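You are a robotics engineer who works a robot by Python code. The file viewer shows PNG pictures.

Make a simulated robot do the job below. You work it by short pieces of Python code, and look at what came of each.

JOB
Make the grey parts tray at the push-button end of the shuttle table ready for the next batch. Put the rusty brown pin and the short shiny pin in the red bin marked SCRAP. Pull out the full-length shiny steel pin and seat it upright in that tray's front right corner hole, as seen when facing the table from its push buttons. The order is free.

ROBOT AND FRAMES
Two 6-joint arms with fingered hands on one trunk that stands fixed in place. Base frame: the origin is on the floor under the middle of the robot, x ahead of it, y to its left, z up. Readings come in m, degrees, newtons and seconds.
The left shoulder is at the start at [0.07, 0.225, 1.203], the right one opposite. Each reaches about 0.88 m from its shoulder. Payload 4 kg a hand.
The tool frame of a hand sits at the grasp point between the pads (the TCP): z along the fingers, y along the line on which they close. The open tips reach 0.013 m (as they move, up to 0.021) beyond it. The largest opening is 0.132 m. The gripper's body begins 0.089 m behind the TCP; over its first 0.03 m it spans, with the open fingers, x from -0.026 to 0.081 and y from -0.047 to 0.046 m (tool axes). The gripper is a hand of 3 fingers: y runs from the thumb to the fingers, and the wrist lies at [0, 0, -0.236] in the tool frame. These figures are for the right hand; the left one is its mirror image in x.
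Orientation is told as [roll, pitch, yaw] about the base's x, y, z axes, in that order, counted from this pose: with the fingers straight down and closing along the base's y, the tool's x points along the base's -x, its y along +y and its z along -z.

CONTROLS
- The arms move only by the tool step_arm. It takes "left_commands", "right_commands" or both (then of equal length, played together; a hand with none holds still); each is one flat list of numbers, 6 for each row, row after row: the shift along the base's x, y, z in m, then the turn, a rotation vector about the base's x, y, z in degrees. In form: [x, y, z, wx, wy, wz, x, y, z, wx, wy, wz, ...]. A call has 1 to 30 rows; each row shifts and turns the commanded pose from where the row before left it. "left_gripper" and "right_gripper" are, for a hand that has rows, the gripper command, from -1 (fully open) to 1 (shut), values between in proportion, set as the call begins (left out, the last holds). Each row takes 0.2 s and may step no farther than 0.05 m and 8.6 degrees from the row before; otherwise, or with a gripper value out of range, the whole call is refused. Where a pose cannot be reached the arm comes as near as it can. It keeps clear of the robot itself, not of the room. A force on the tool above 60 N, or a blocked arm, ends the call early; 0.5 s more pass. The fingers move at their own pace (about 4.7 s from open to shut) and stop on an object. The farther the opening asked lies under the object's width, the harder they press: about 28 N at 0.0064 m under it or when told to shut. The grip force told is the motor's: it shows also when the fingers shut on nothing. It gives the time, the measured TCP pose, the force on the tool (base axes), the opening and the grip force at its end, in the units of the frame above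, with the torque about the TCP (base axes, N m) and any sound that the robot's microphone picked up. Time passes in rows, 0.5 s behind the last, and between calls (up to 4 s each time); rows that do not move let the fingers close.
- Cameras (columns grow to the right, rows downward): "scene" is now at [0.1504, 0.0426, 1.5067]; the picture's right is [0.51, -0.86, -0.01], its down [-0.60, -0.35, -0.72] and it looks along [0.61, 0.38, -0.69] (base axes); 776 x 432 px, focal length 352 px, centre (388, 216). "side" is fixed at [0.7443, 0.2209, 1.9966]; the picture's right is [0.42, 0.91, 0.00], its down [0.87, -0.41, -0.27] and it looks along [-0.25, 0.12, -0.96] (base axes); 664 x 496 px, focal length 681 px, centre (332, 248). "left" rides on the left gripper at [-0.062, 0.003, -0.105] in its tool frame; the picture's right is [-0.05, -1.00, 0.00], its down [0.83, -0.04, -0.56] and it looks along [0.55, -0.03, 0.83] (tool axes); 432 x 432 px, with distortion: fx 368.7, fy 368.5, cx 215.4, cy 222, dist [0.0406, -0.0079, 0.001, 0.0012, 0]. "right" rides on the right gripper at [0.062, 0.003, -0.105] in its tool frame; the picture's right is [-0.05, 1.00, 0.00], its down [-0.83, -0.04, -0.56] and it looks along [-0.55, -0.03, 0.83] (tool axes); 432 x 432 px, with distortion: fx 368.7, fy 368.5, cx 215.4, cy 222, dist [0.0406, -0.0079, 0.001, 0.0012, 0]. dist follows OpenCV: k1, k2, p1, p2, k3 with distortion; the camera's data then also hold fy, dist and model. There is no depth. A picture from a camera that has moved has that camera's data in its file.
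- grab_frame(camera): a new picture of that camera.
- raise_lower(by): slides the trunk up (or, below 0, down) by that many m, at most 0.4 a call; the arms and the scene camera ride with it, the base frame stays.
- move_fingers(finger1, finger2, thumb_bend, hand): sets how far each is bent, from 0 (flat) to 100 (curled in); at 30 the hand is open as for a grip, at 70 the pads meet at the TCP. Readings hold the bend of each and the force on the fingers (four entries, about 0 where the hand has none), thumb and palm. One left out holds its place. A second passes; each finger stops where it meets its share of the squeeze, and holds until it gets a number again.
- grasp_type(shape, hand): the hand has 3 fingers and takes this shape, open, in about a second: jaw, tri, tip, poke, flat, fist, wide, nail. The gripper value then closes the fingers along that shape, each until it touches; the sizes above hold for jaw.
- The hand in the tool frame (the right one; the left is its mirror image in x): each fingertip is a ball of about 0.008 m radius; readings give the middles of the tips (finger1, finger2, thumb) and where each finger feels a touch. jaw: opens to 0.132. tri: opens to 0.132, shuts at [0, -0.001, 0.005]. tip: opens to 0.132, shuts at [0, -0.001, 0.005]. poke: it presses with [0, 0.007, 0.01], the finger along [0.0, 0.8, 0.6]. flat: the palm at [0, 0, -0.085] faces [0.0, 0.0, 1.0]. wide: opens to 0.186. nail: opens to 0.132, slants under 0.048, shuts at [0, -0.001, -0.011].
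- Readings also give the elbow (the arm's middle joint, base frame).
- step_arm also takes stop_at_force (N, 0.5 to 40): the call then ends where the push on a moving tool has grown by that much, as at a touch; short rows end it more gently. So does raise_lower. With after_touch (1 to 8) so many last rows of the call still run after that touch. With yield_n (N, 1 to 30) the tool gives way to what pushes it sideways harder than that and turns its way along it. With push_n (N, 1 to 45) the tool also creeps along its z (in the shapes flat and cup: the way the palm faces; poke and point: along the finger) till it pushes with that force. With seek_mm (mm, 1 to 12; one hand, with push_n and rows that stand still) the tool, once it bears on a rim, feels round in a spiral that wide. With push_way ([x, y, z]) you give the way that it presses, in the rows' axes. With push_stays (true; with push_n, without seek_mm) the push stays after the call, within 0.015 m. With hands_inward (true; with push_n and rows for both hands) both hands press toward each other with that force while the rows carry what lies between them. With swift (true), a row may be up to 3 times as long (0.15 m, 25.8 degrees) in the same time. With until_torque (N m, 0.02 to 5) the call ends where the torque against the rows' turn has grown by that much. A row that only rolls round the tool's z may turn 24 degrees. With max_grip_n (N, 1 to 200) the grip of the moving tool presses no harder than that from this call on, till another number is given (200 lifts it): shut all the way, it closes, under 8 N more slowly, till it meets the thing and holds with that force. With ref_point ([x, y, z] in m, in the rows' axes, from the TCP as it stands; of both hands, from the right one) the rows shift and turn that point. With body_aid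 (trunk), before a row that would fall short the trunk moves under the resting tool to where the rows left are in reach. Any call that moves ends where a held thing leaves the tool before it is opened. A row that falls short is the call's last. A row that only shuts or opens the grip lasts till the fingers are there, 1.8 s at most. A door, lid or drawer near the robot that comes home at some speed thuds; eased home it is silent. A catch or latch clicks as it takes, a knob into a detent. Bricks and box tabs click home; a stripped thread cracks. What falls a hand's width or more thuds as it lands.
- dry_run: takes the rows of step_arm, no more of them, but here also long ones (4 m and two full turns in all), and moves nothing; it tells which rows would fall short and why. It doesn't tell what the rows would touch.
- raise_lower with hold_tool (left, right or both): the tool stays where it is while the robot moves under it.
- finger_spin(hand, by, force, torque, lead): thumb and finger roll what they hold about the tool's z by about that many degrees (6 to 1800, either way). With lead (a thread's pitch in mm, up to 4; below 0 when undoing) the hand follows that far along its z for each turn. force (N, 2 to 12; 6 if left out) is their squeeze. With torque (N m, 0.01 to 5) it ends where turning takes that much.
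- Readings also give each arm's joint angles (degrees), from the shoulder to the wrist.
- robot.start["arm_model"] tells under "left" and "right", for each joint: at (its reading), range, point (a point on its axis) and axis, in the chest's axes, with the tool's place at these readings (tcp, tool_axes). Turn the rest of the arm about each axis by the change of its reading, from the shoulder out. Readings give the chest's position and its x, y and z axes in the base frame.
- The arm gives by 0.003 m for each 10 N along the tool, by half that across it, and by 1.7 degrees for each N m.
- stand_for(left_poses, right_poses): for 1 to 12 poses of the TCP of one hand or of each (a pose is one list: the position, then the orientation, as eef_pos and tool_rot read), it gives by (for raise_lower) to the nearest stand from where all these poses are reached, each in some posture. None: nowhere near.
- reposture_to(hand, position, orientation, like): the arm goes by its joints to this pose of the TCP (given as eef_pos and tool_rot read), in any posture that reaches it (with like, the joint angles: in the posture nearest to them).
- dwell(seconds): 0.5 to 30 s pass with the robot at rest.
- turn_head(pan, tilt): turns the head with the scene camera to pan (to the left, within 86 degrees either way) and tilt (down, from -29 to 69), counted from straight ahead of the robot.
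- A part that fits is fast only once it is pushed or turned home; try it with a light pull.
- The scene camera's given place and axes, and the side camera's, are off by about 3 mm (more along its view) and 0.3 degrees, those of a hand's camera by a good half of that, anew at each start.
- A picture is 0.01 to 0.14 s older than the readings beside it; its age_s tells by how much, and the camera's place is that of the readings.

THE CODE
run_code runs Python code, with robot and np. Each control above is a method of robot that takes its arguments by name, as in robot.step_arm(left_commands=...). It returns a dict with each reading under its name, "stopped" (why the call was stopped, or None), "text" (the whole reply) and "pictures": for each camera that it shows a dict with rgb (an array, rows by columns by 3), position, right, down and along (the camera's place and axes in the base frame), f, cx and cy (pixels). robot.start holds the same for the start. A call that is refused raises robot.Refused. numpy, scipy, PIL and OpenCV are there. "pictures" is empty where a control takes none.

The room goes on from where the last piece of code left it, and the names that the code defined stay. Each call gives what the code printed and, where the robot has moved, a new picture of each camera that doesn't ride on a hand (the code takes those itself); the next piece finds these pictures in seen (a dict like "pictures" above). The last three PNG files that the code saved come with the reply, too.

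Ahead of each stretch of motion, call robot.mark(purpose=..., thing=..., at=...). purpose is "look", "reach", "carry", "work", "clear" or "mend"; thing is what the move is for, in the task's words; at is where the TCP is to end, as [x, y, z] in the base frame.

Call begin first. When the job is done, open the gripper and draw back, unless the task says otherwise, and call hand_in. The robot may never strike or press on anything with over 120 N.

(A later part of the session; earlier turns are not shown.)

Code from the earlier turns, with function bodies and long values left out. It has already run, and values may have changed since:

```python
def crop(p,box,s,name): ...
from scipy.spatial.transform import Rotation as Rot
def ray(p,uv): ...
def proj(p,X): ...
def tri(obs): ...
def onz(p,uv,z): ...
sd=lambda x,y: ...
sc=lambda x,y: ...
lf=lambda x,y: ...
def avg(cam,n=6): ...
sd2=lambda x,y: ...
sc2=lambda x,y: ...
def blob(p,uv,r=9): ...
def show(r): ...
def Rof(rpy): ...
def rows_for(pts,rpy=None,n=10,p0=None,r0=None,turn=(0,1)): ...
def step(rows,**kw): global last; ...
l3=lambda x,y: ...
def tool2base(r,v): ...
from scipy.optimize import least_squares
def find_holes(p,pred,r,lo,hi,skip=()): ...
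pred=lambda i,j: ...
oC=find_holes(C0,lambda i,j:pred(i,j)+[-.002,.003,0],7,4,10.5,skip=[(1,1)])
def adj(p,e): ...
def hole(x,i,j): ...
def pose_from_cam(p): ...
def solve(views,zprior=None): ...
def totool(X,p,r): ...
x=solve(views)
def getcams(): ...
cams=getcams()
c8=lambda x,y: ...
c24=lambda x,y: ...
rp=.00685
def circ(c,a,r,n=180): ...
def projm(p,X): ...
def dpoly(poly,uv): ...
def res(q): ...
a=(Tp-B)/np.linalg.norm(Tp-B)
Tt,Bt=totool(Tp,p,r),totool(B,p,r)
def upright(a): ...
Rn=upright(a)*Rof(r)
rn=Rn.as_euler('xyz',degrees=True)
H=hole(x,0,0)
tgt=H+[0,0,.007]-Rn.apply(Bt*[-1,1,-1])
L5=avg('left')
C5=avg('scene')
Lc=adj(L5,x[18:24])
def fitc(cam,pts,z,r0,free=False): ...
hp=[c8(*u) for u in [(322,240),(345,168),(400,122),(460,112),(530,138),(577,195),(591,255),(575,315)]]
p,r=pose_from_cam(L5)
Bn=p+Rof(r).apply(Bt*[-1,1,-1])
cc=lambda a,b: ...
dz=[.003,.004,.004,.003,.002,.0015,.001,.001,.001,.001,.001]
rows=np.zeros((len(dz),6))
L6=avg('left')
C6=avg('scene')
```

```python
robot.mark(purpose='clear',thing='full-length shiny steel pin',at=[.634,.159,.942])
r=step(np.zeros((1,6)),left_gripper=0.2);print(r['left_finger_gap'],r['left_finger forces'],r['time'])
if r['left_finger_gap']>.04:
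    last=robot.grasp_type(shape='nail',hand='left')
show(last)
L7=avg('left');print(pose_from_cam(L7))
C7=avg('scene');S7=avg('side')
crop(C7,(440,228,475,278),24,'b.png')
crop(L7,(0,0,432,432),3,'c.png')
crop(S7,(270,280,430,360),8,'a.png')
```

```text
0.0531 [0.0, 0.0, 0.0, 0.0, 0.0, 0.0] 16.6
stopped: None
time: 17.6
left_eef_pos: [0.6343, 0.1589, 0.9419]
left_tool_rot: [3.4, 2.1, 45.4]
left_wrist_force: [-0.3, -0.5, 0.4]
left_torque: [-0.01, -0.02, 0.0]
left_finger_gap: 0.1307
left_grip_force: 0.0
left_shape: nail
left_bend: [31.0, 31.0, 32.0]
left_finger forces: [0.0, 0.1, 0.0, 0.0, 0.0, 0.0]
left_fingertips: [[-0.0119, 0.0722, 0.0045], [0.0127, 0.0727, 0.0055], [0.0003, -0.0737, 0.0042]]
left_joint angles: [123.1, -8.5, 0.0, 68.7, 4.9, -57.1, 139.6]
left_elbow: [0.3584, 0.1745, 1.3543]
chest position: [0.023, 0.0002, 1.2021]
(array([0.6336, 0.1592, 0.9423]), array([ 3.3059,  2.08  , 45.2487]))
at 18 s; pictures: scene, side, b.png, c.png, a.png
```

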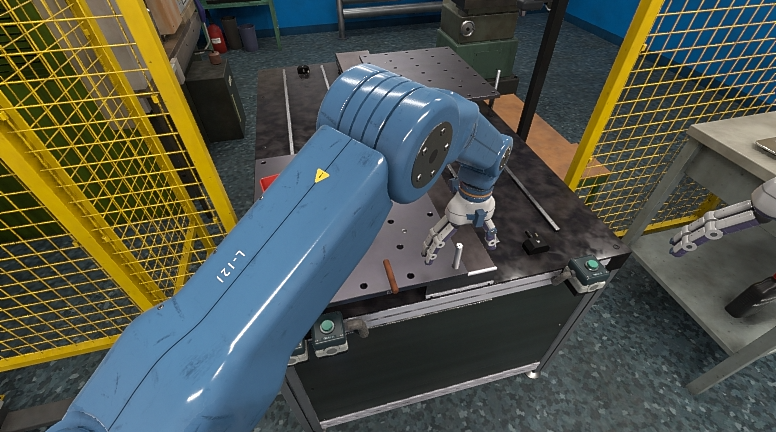

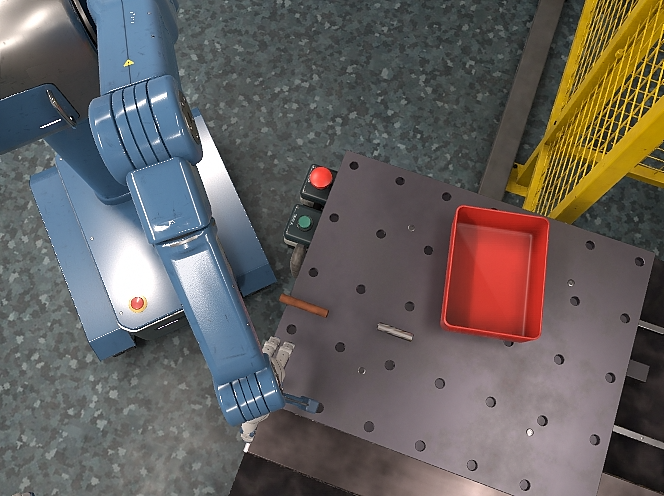

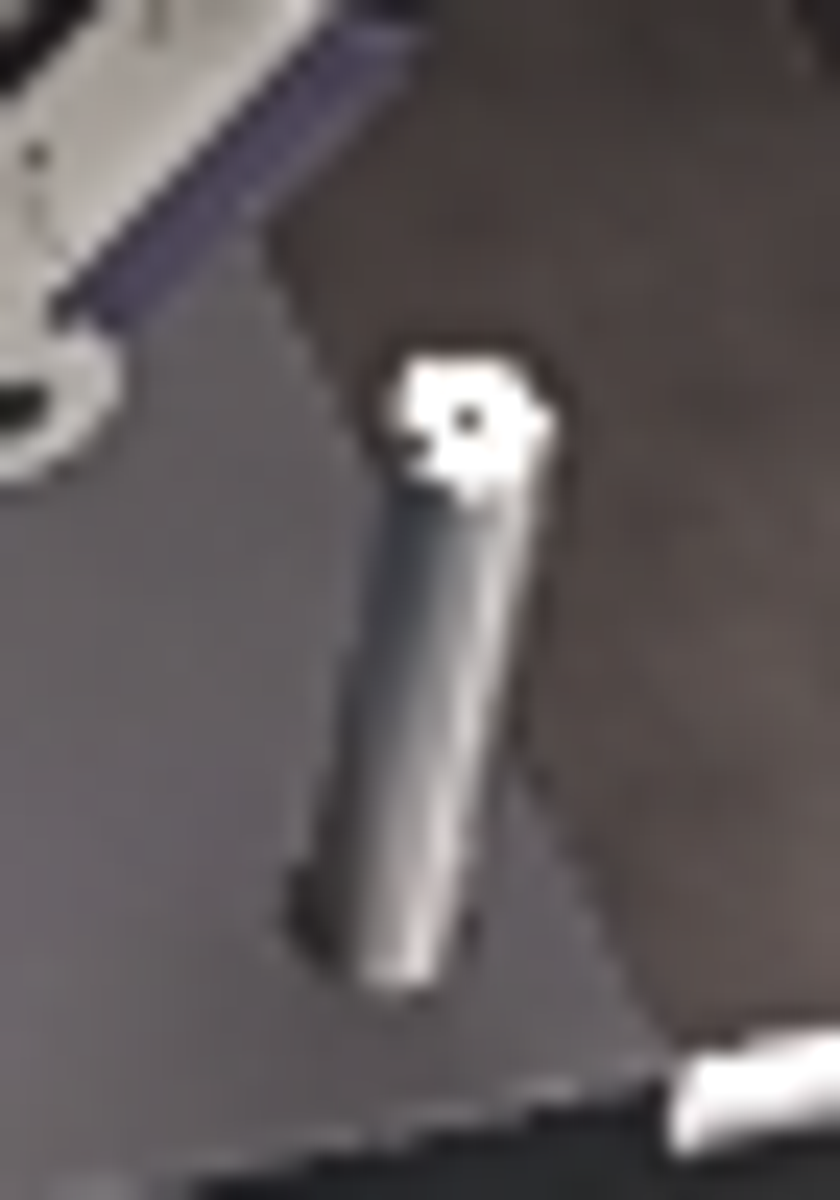

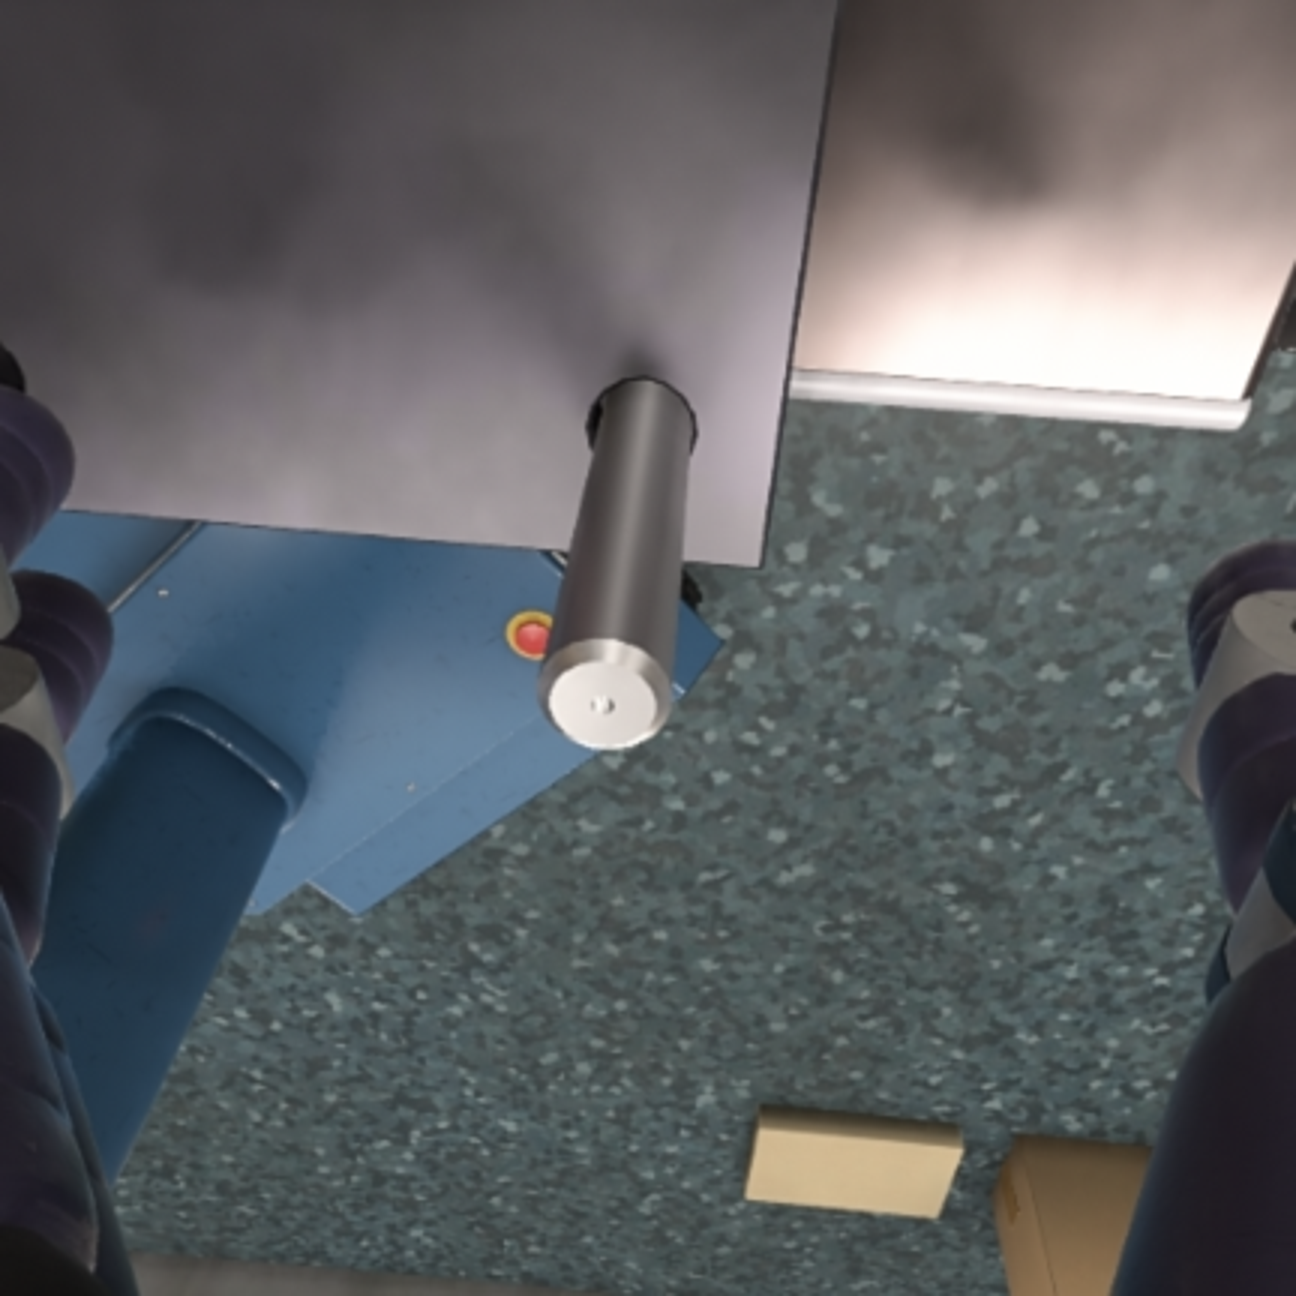

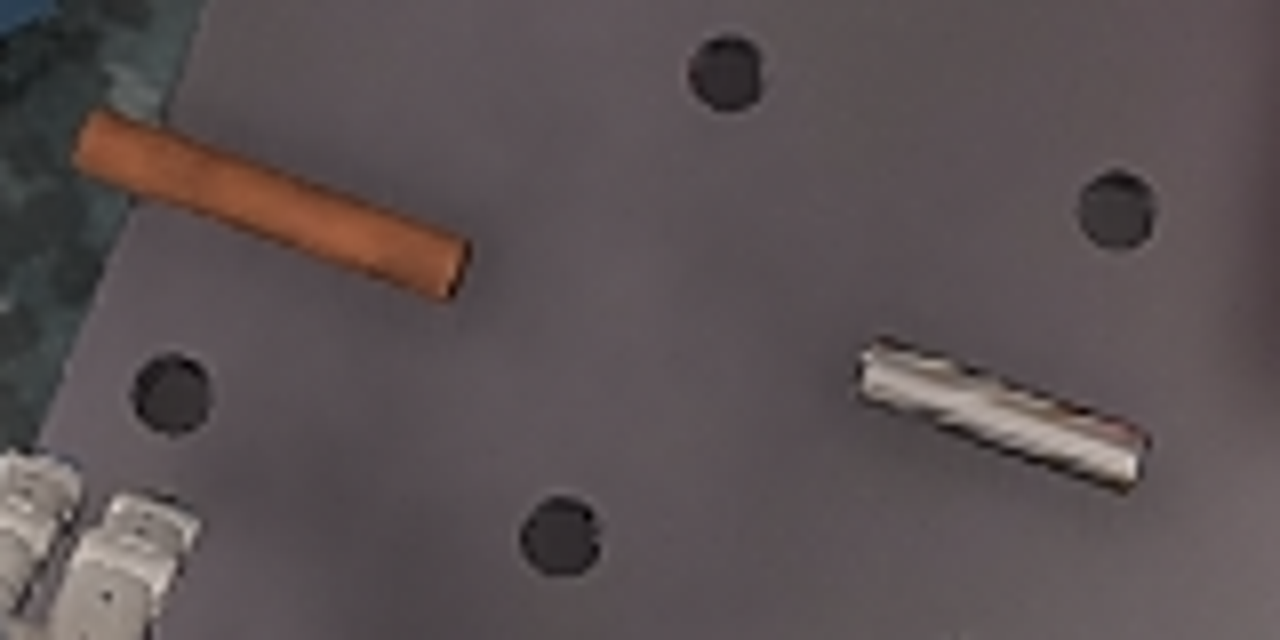

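```python
Lc=adj(L7,x[18:24])
print('seated top',tri([(Lc,l3(601,704)),(cams[1],cc(467,418))]),'hole by hand cam',onz(Lc,l3(641,425),x[2]),onz(Lc,l3(601,704),.9603))
s8=lambda a,b:(270+a/8-.5,280+b/8-.5)
zc=x[2]+rp
def seg(cam,a,b):
    A,B=onz(cam,a,zc),onz(cam,b,zc);d=B-A;return (A+B)/2,np.linalg.norm(d),np.degrees(np.arctan2(d[1],d[0]))
rust=seg(cams[0],s8(85,137),s8(460,271));short=seg(cams[0],s8(866,367),s8(1141,463));print(rust,short)
p,r=pose_from_cam(L7)
tgt=np.r_[rust[0][:2],.928]
rows,X=rows_for([[p[0],p[1],1.0],[p[0],p[1],1.05],[tgt[0],tgt[1],1.03],[tgt[0],tgt[1],.97],tgt],[0,0,rust[2]],n=17,p0=p,r0=r)
print(np.c_[np.linalg.norm(X[:,:2]-H[:2],axis=1),X[:,2]])
robot.mark(purpose='reach',thing='rusty brown pin',at=[float(rust[0][0]),float(rust[0][1]),.895])
show(step(rows,left_gripper=0.6))
L8=avg('left');print(pose_from_cam(L8))
C8=avg('scene')
crop(C8,(340,200,470,320),8,'b.png')
crop(L8,(0,0,432,432),3,'c.png')
```

```text
seated top (array([0.6313, 0.1622, 0.9598]), [0.0003, 0.0003]) hole by hand cam [0.6312 0.1626 0.8908] [0.6317 0.1622 0.9603]
(array([0.5325, 0.2687, 0.8977]), np.float64(0.08198863352603039), np.float64(45.02356835232133)) (array([0.6349, 0.3849, 0.8977]), np.float64(0.058588517263608975), np.float64(45.40524010983242))
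[[0.0039 0.9423]
 [0.0039 0.9476]
 [0.0037 0.9562]
 [0.0029 0.9677]
 [0.0001 0.9817]
 [0.0074 0.9967]
 [0.0211 1.0091]
 [0.0399 1.0161]
 [0.0609 1.0173]
 [0.0818 1.0138]
 [0.1014 1.0062]
 [0.1182 0.9951]
 [0.131  0.9816]
 [0.1392 0.9671]
 [0.1433 0.9534]
 [0.1448 0.9419]
 [0.1451 0.9334]
 [0.1452 0.928 ]]
stopped: None
time: 22.0
left_eef_pos: [0.5355, 0.2692, 0.9296]
left_tool_rot: [0.2, 0.1, 44.8]
left_wrist_force: [0.7, 0.3, -0.5]
left_torque: [-0.03, 0.0, -0.03]
left_finger_gap: 0.0284
left_grip_force: 0.1
left_shape: nail
left_bend: [67.0, 67.0, 51.0]
left_finger forces: [0.0, 0.1, 0.1, 0.0, 0.0, 0.1]
left_fingertips: [[-0.0121, 0.0209, -0.0114], [0.0125, 0.0204, -0.0112], [-0.0006, -0.0226, -0.0121]]
left_joint angles: [137.9, 8.9, 0.0, 103.1, -11.8, -34.2, 138.5]
left_elbow: [0.3053, 0.2748, 1.4168]
left joints allow a turn about the tool's z of: [310.0, -30.0]
chest position: [0.023, 0.0002, 1.2021]
(array([0.5337, 0.2682, 0.9292]), array([ 0.2165, -0.1023, 44.7175]))
at 22 s; pictures: scene, side, b.png, c.png
```

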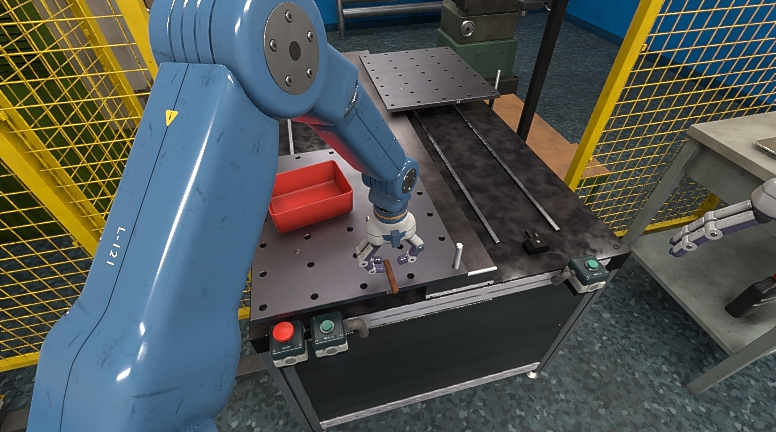

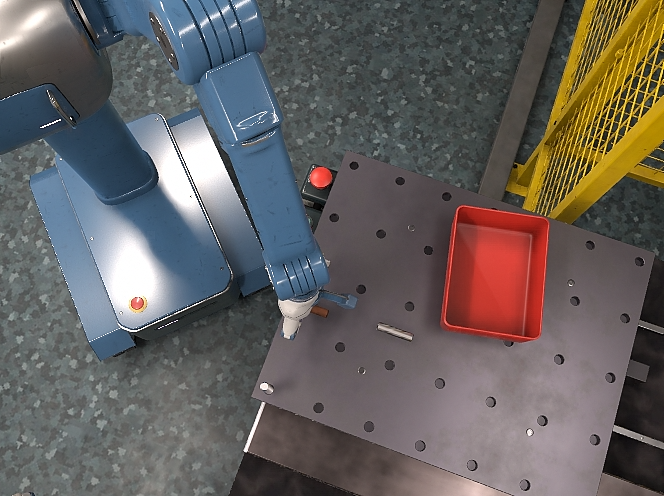

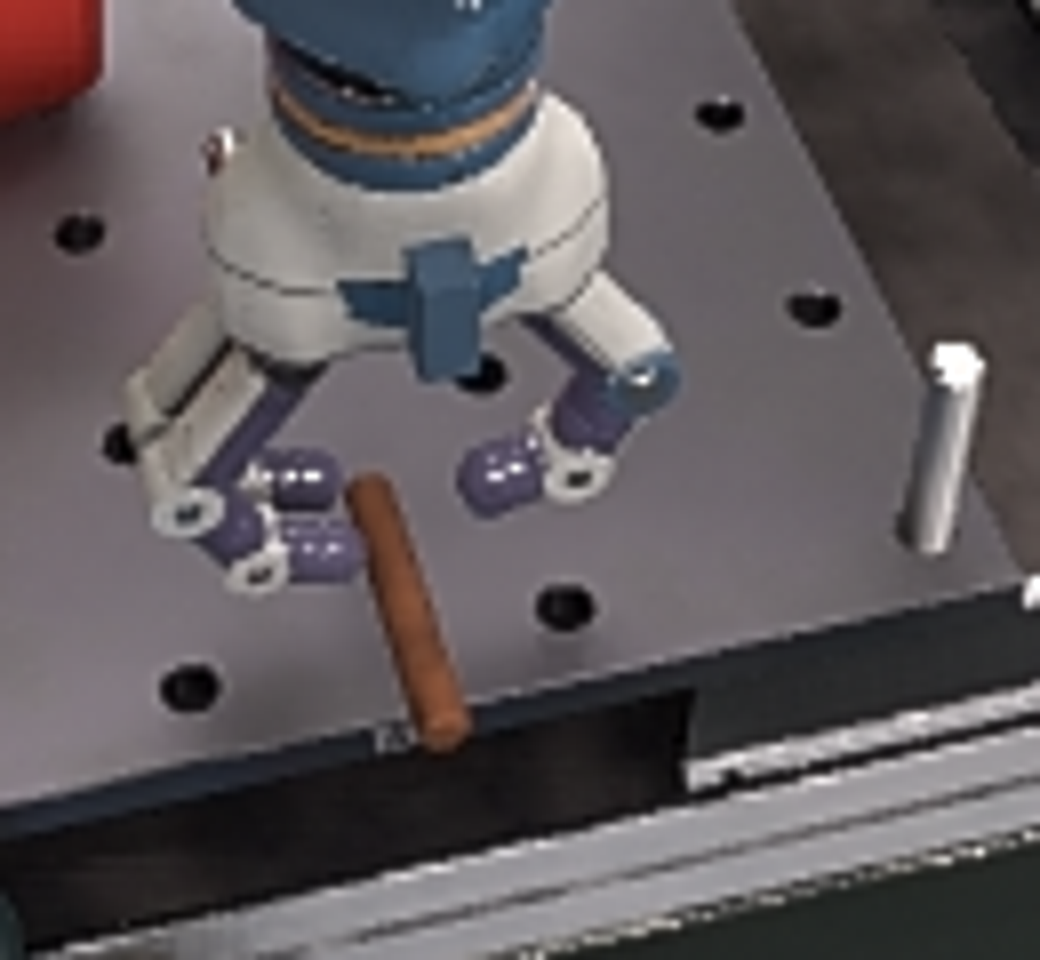

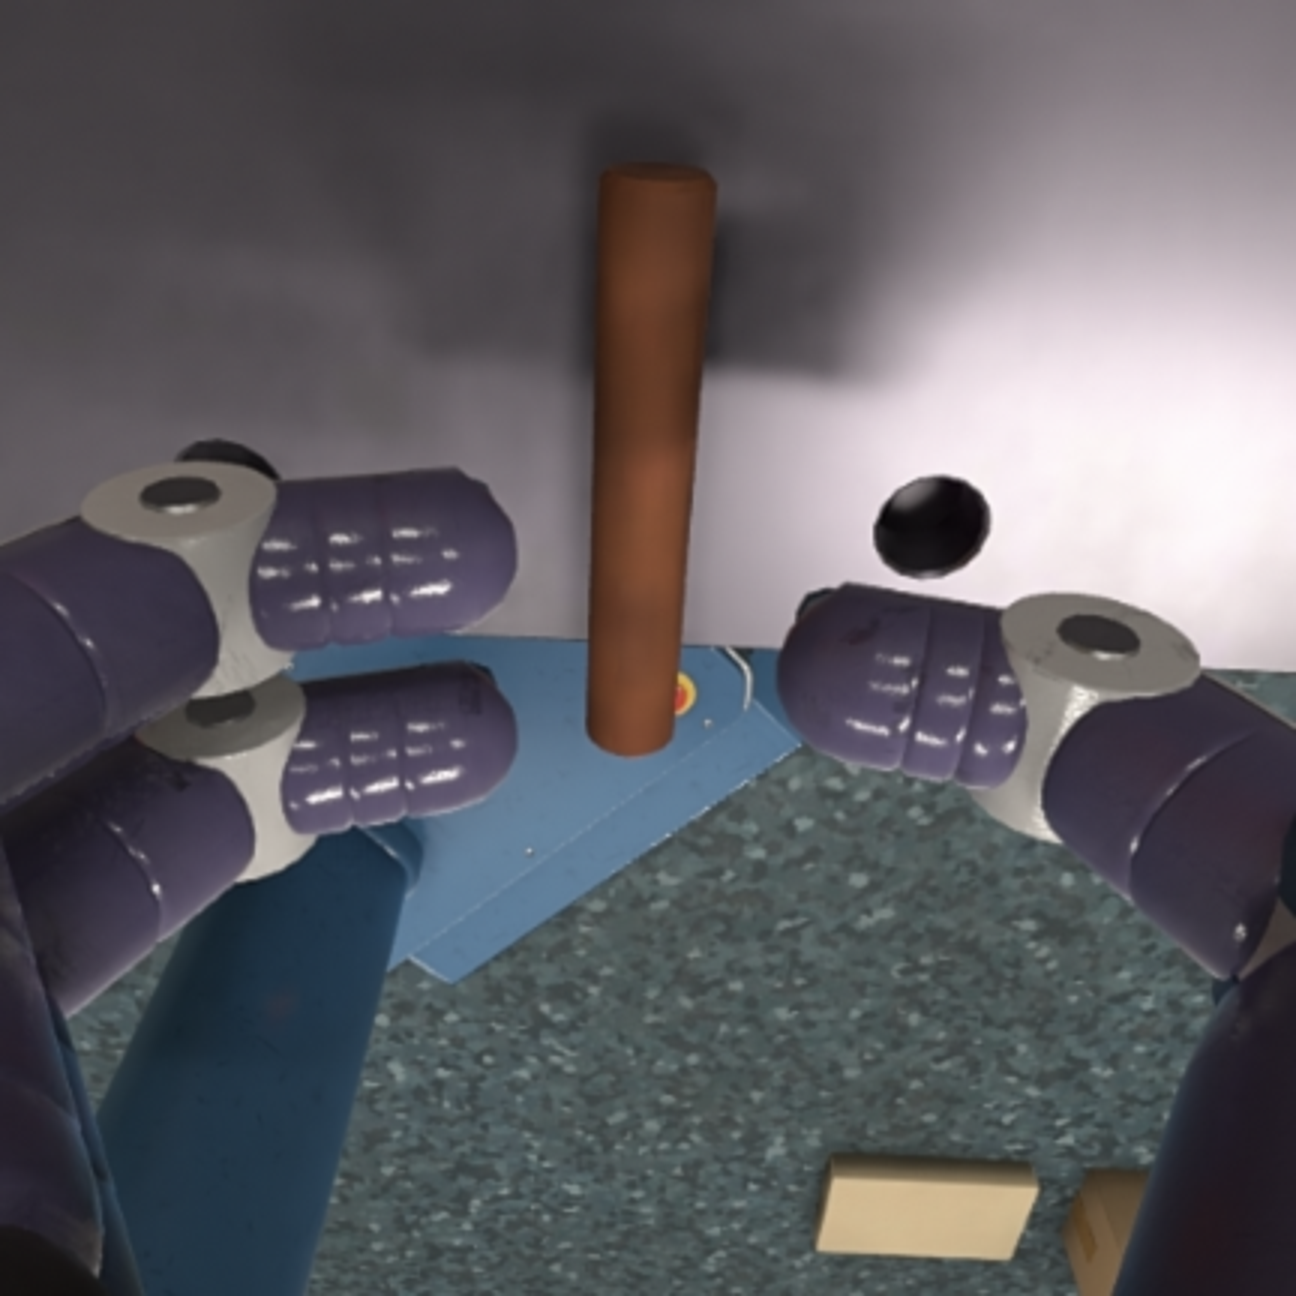

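```python
Lc=adj(L8,x[18:24])
rs=seg(Lc,l3(658,172),l3(630,728));print(rs,'hole(1,0)',onz(Lc,l3(931,526),x[2]),hole(x,1,0))
p,r=pose_from_cam(L8);print(totool(rs[0],p,r))
rim=np.array([tri([(cams[0],sd2(*a)),(cams[1],sc2(*b))])[0] for a,b in [((192,136),(208,448)),((638,194),(124,240)),((596,787),(560,122)),((128,718),(674,305))]]);print(rim)
zr=rim[:,2].mean()
ed=[onz(cams[0],sd2(*u),zr) for u in [(154,430),(620,490),(415,158),(360,763)]]
bc=np.mean(ed,0);print(bc,np.linalg.norm(ed[1]-ed[0]),np.linalg.norm(ed[3]-ed[2]),np.degrees(np.arctan2(*(ed[1]-ed[0])[1::-1])))
# knuckles: intersect scene rays with the fingers' planes
Rm=Rof(r).as_matrix()@np.diag([-1,1,-1])
def onplane(uv,xo):
    o,d=ray(cams[1],uv);n=Rm[:,0];t=((p+xo*n-o)@n)/(d@n);return totool(o+t*d,p,r)
b8=lambda a,b:(340+a/8-.5,200+b/8-.5)
print(onplane(b8(188,512),.021),onplane(b8(258,575),.021),onplane(b8(643,377),.011),onplane(b8(578,478),.010))
```

```text
(array([0.5337, 0.2694, 0.8977]), np.float64(0.08061503390372195), np.float64(-135.082927150995)) hole(1,0) [0.5591 0.2349 0.8908] [0.5588 0.2342 0.8908]
[-0.0008  0.0008  0.0315]
[[0.5055 0.5552 0.9628]
 [0.5826 0.6765 0.9607]
 [0.7422 0.5698 0.9602]
 [0.6624 0.4509 0.9615]]
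[0.6239 0.5626 0.9613] 0.14584751656010364 0.1971793060731789 57.270627642217065
[ 0.021   0.0583 -0.0532] [ 0.021   0.0427 -0.0237] [ 0.011  -0.0564 -0.0574] [ 0.01   -0.0417 -0.0218]
at 22 s; pictures: none, as the robot has not moved
```

```python
p0=(p*2+np.array(last['left_eef_pos']))/3
tgt=np.r_[rs[0][:2],.8945]
rows,X=rows_for([tgt],[0,0,45],n=5,p0=p0,r0=r)
robot.mark(purpose='reach',thing='rusty brown pin',at=[float(tgt[0]),float(tgt[1]),.889])
show(step(rows))
show(step(np.zeros((4,6)),push_n=3))
L9=avg('left',3);print(pose_from_cam(L9))
crop(avg('scene',3),(340,200,470,320),8,'b.png')
crop(L9,(0,0,432,432),3,'c.png')
```

```text
stopped: None
time: 23.3
left_eef_pos: [0.5315, 0.2712, 0.8933]
left_tool_rot: [0.2, 0.2, 45.3]
left_wrist_force: [0.4, -0.2, -0.5]
left_torque: [0.02, 0.01, -0.02]
left_finger_gap: 0.0284
left_grip_force: 0.1
left_shape: nail
left_bend: [67.0, 67.0, 51.0]
left_finger forces: [0.0, 0.0, 0.0, 0.1, 0.0, 0.0]
left_fingertips: [[-0.0121, 0.0209, -0.0114], [0.0125, 0.0204, -0.0112], [-0.0006, -0.0226, -0.0121]]
left_joint angles: [132.9, 9.2, 0.0, 102.3, -12.3, -30.0, 139.1]
left_elbow: [0.3239, 0.2765, 1.3968]
left joints allow a turn about the tool's z of: [310.0, -30.0]
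chest position: [0.023, 0.0002, 1.2021]
stopped: None
time: 24.5
left_eef_pos: [0.5332, 0.2708, 0.8898]
left_tool_rot: [0.2, 0.2, 45.3]
left_wrist_force: [-0.1, -0.9, 0.2]
left_mean force: [0.16, 0.32, 0.06]
left_torque: [-0.01, -0.01, -0.03]
left_finger_gap: 0.0284
left_grip_force: 0.0
left_shape: nail
left_bend: [67.0, 67.0, 51.0]
left_finger forces: [0.0, 0.0, 0.0, 0.1, 0.0, 0.1]
left_fingertips: [[-0.0121, 0.0209, -0.0114], [0.0125, 0.0204, -0.0112], [-0.0006, -0.0226, -0.0121]]
left_joint angles: [132.4, 9.2, 0.0, 102.0, -12.2, -29.7, 139.0]
left_elbow: [0.3254, 0.2759, 1.3943]
left joints allow a turn about the tool's z of: [310.0, -30.0]
chest position: [0.023, 0.0001, 1.2021]
(array([0.5322, 0.2703, 0.8901]), array([ 0.2633,  0.0633, 45.26  ]))
at 25 s; pictures: scene, side, b.png, c.png
```

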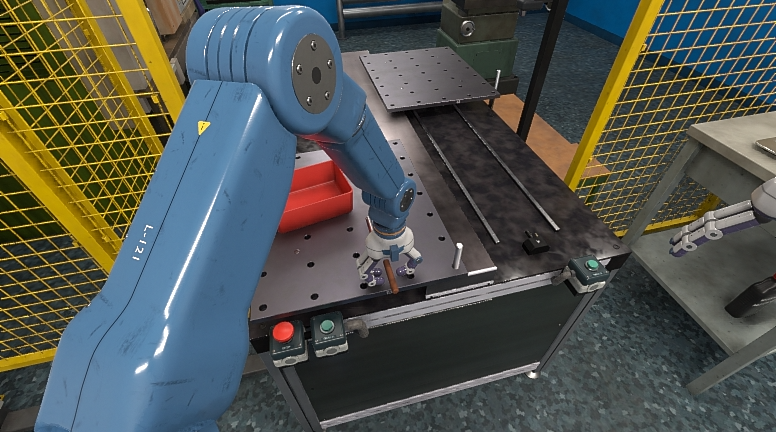

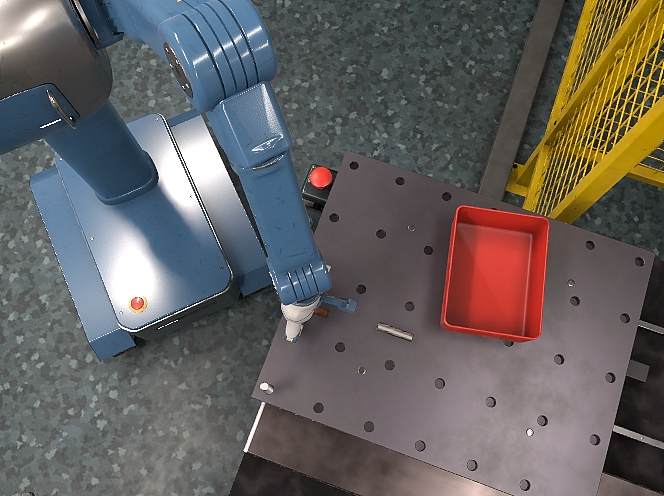

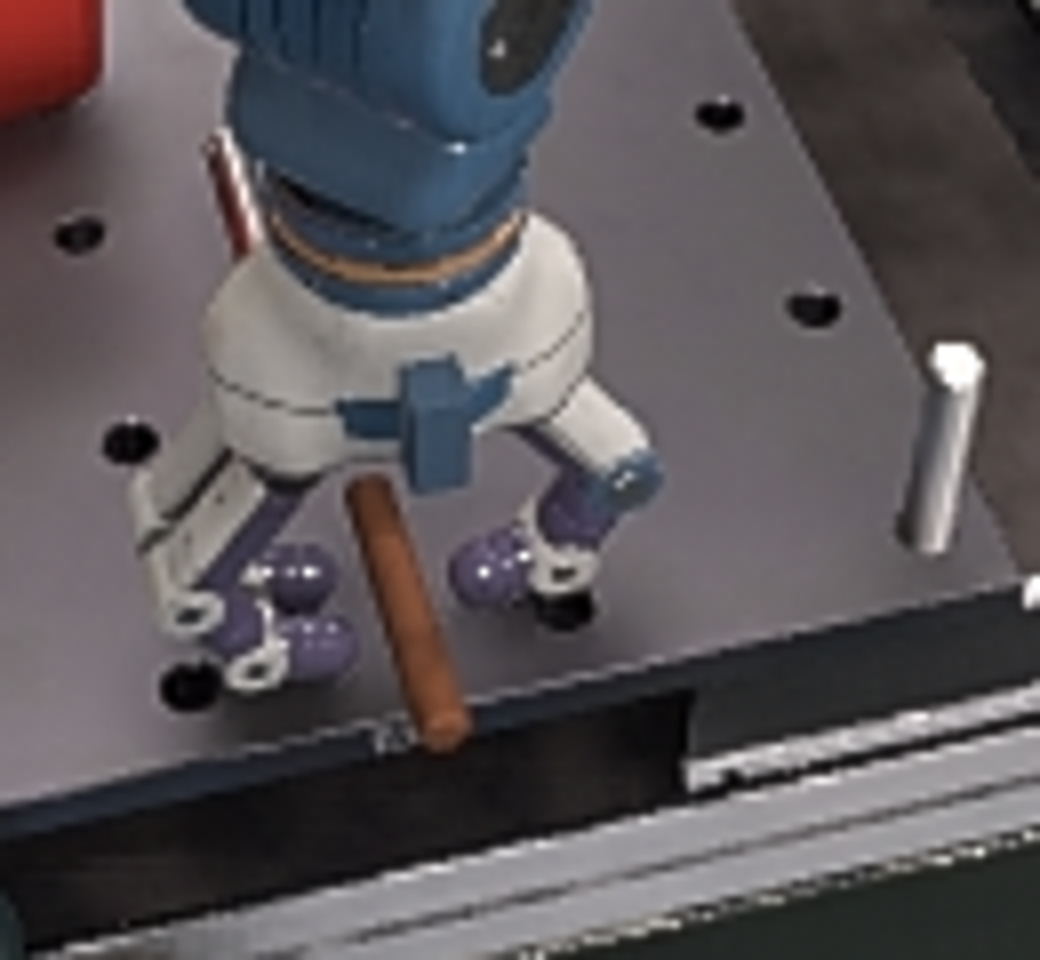

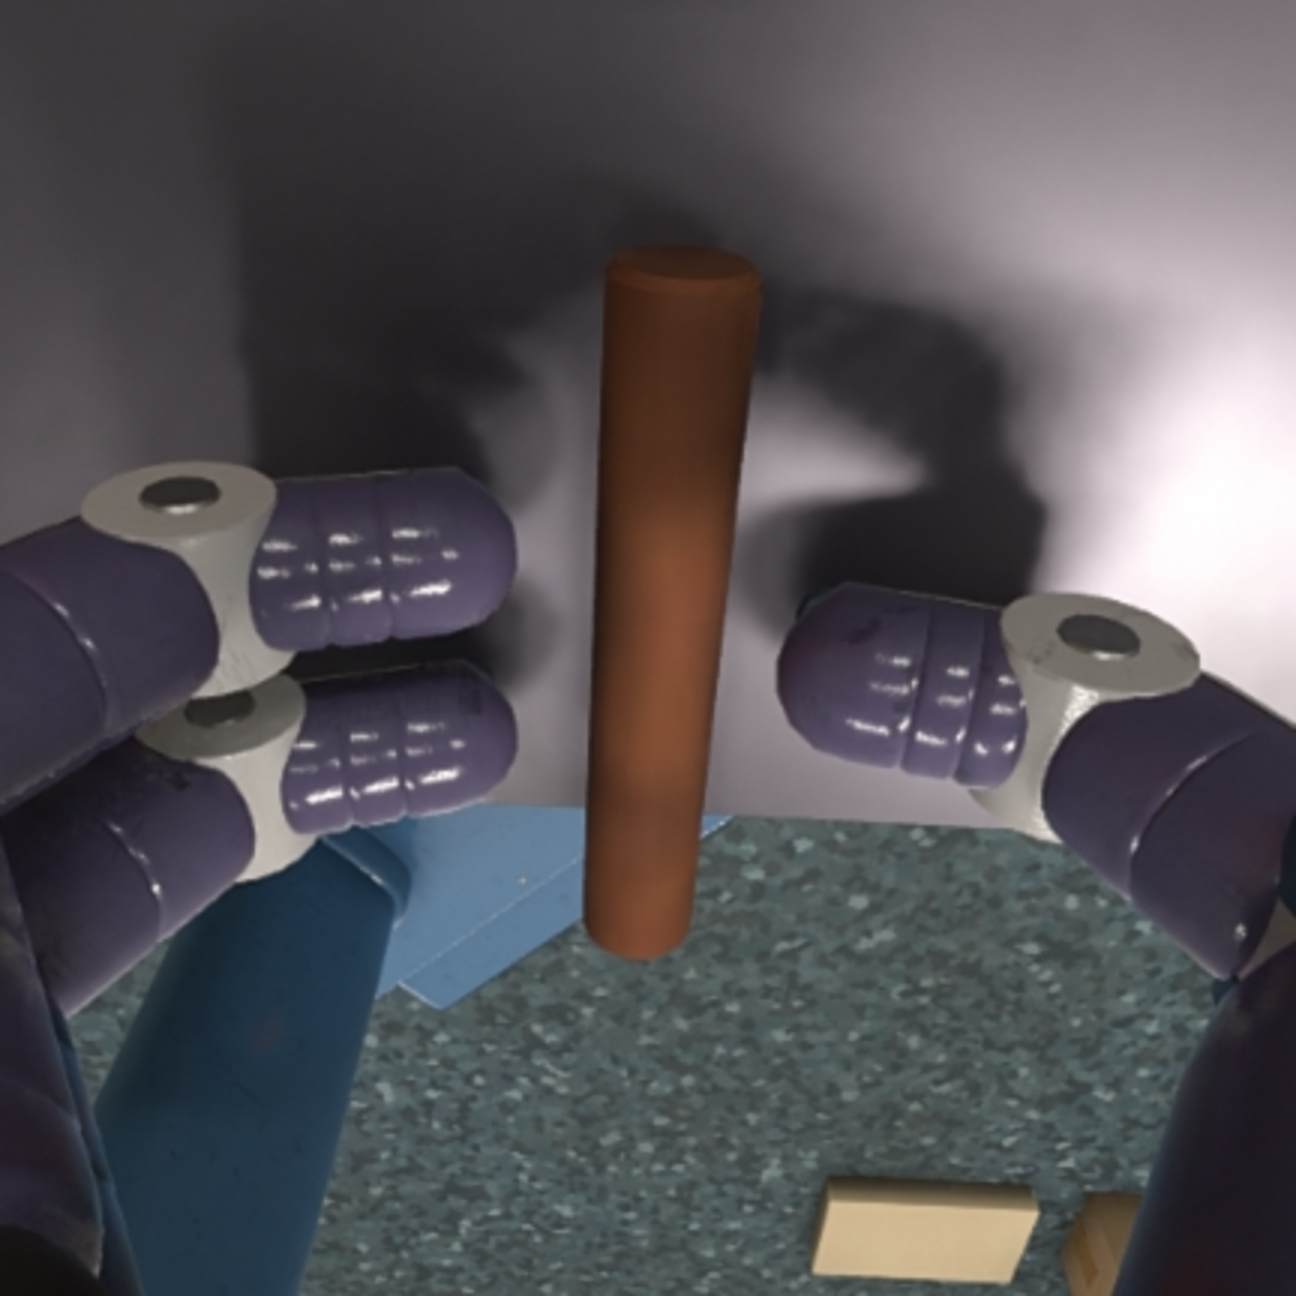

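```python
rows=np.zeros((7,6));rows[:,2]=-.0015;rows[0,:2]=[.0005,-.0005]
show(step(rows,stop_at_force=2.5))
if last['stopped']:
    show(step(np.zeros((7,6)),push_n=3,left_gripper=1,max_grip_n=6))
L9=avg('left',3);print(pose_from_cam(L9))
crop(avg('scene',3),(340,200,470,320),8,'b.png')
crop(L9,(0,0,432,432),3,'c.png')
```

```text
stopped: stopped in row 4 (left hand): the force on the tool changed by as much as was asked; the commanded pose now lies on the row's line, as far along as the tool got
time: 25.9
left_eef_pos: [0.5322, 0.2704, 0.8873]
left_tool_rot: [0.2, 0.2, 45.3]
left_wrist_force: [-0.1, 0.0, 0.1]
left_torque: [0.0, 0.02, 0.0]
left_finger_gap: 0.0283
left_grip_force: 0.0
left_shape: nail
left_bend: [67.0, 67.0, 51.0]
left_finger forces: [0.0, 0.4, 0.0, 0.1, 0.1, 0.0]
left_fingertips: [[-0.0121, 0.0209, -0.0114], [0.0125, 0.0204, -0.0112], [-0.0006, -0.0226, -0.0121]]
left_touch: [-, [0.0102, 0.0158, -0.003], -]
left_joint angles: [132.0, 8.8, 0.0, 102.1, -11.9, -29.3, 139.0]
left_elbow: [0.3264, 0.2783, 1.3956]
left joints allow a turn about the tool's z of: [310.0, -30.0]
chest position: [0.0228, 0.0001, 1.202]
stopped in row 4 (left hand): the force on the tool changed by as much as was asked; the commanded pose now lies on the row's line, as far along as the tool got
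stopped: None
time: 28.2
left_eef_pos: [0.5323, 0.2683, 0.8869]
left_tool_rot: [0.2, 0.2, 45.3]
left_wrist_force: [0.1, 0.3, 3.5]
left_mean force: [-0.08, -0.02, 2.4]
left_torque: [-0.01, 0.03, 0.03]
left_finger_gap: 0.01
left_grip_force: 5.7
left_shape: nail
left_bend: [73.0, 73.0, 55.0]
left_finger forces: [3.0, 4.3, 0.0, 0.1, 6.0, 0.0]
left_fingertips: [[-0.0122, 0.0111, -0.0111], [0.012, 0.01, -0.0114], [0.0004, -0.0154, -0.012]]
left_touch: [[-0.0122, 0.0054, -0.0098], [0.0111, 0.0073, -0.0079], [0.0004, -0.0103, -0.0112]]
left_joint angles: [131.8, 8.9, 0.0, 101.9, -11.9, -29.3, 138.9]
left_elbow: [0.3272, 0.2739, 1.3894]
left joints allow a turn about the tool's z of: [310.0, -30.0]
chest position: [0.0228, -0.0004, 1.2019]
(array([0.5311, 0.2689, 0.8864]), array([ 0.1627, -0.0125, 45.0942]))
at 28 s; pictures: scene, side, b.png, c.png
```

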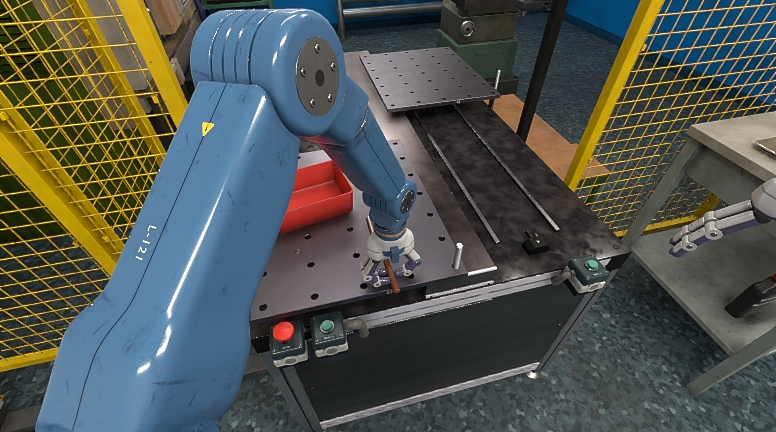

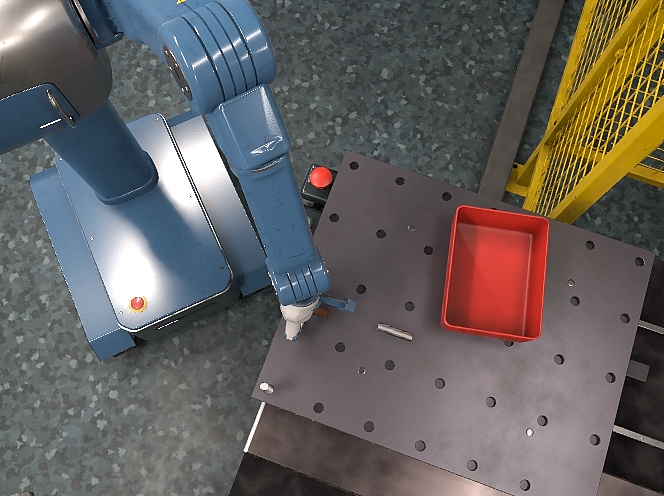

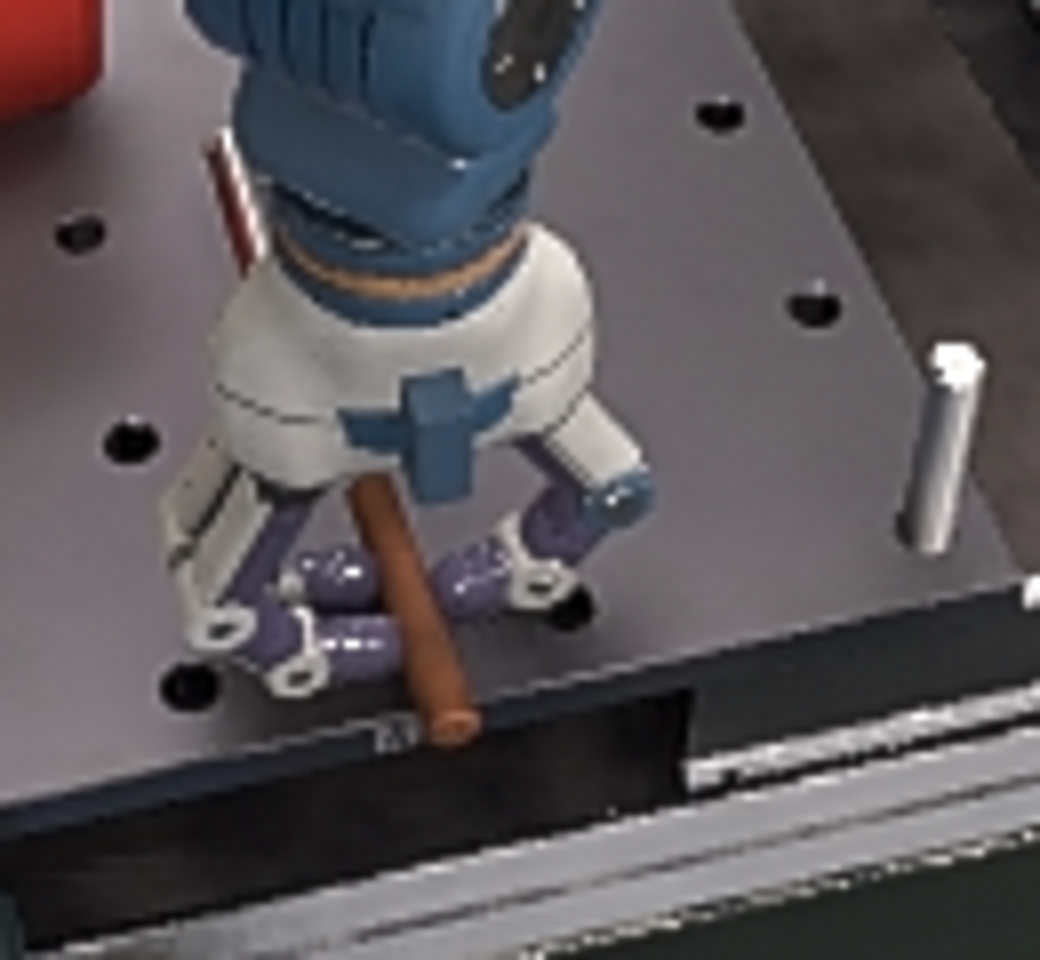

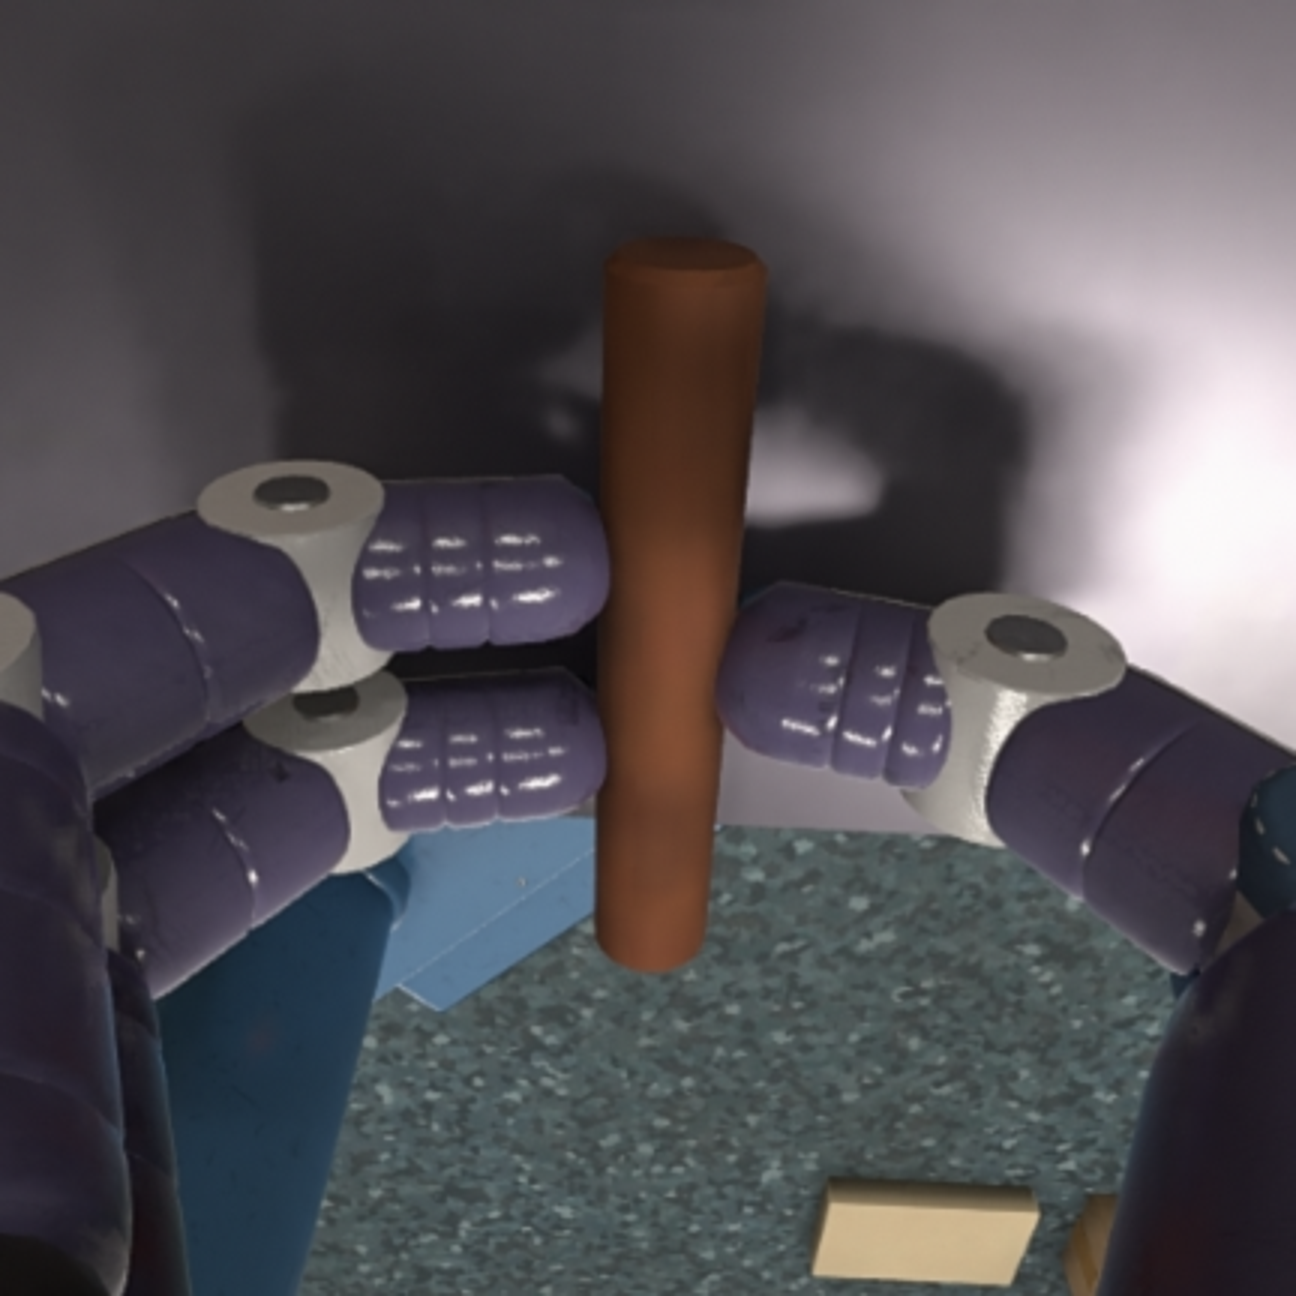

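```python
ub=np.array([np.cos(np.radians(57.3)),np.sin(np.radians(57.3)),0]);vb=np.array([-ub[1],ub[0],0])
p,r=pose_from_cam(L9);p=(p+np.array(last['left_eef_pos']))/2
def binclear(X):
    d=X-bc;return np.c_[d@ub,d@vb,X[:,2]]
t1=bc-.015*ub+.012*vb;t1[2]=.905
p1=p+[0,0,.024]
rows,X=rows_for([[p[0],p[1],1.0],[p[0],p[1]+.02,1.0],[t1[0],t1[1],1.05],[t1[0],t1[1],1.08],[t1[0],t1[1],1.0],t1],[0,0,57.3],n=20,p0=p1,r0=r,turn=(.05,.7))
print(t1);print(binclear(X))
lift=np.zeros((3,6));lift[:,2]=.008
print(robot.dry_run(left_commands=[float(v) for v in np.r_[lift,rows,[[0,0,-.016,0,0,0]]].ravel()])['text'])
```

```text
[0.6057 0.5565 0.905 ]
[[-0.2972 -0.0813  0.9106]
 [-0.2971 -0.0812  0.9185]
 [-0.2965 -0.0809  0.9306]
 [-0.2936 -0.0797  0.9464]
 [-0.2849 -0.0764  0.964 ]
 [-0.2685 -0.0706  0.9796]
 [-0.2467 -0.063   0.9922]
 [-0.2212 -0.0545  1.0029]
 [-0.1933 -0.0452  1.0121]
 [-0.1637 -0.0355  1.0202]
 [-0.1331 -0.0256  1.0271]
 [-0.1023 -0.0157  1.0323]
 [-0.0717 -0.0059  1.0343]
 [-0.0429  0.0032  1.0293]
 [-0.0233  0.0094  1.0099]
 [-0.017   0.0114  0.9845]
 [-0.0154  0.0119  0.9611]
 [-0.0151  0.012   0.9412]
 [-0.015   0.012   0.925 ]
 [-0.015   0.012   0.9129]
 [-0.015   0.012   0.905 ]]
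every row is in reach
left fingertips at the last pose, as now bent (base frame): [[0.604, 0.573, 0.898], [0.591, 0.553, 0.898], [0.62, 0.549, 0.899]]
at 28 s; pictures: scene, side
```

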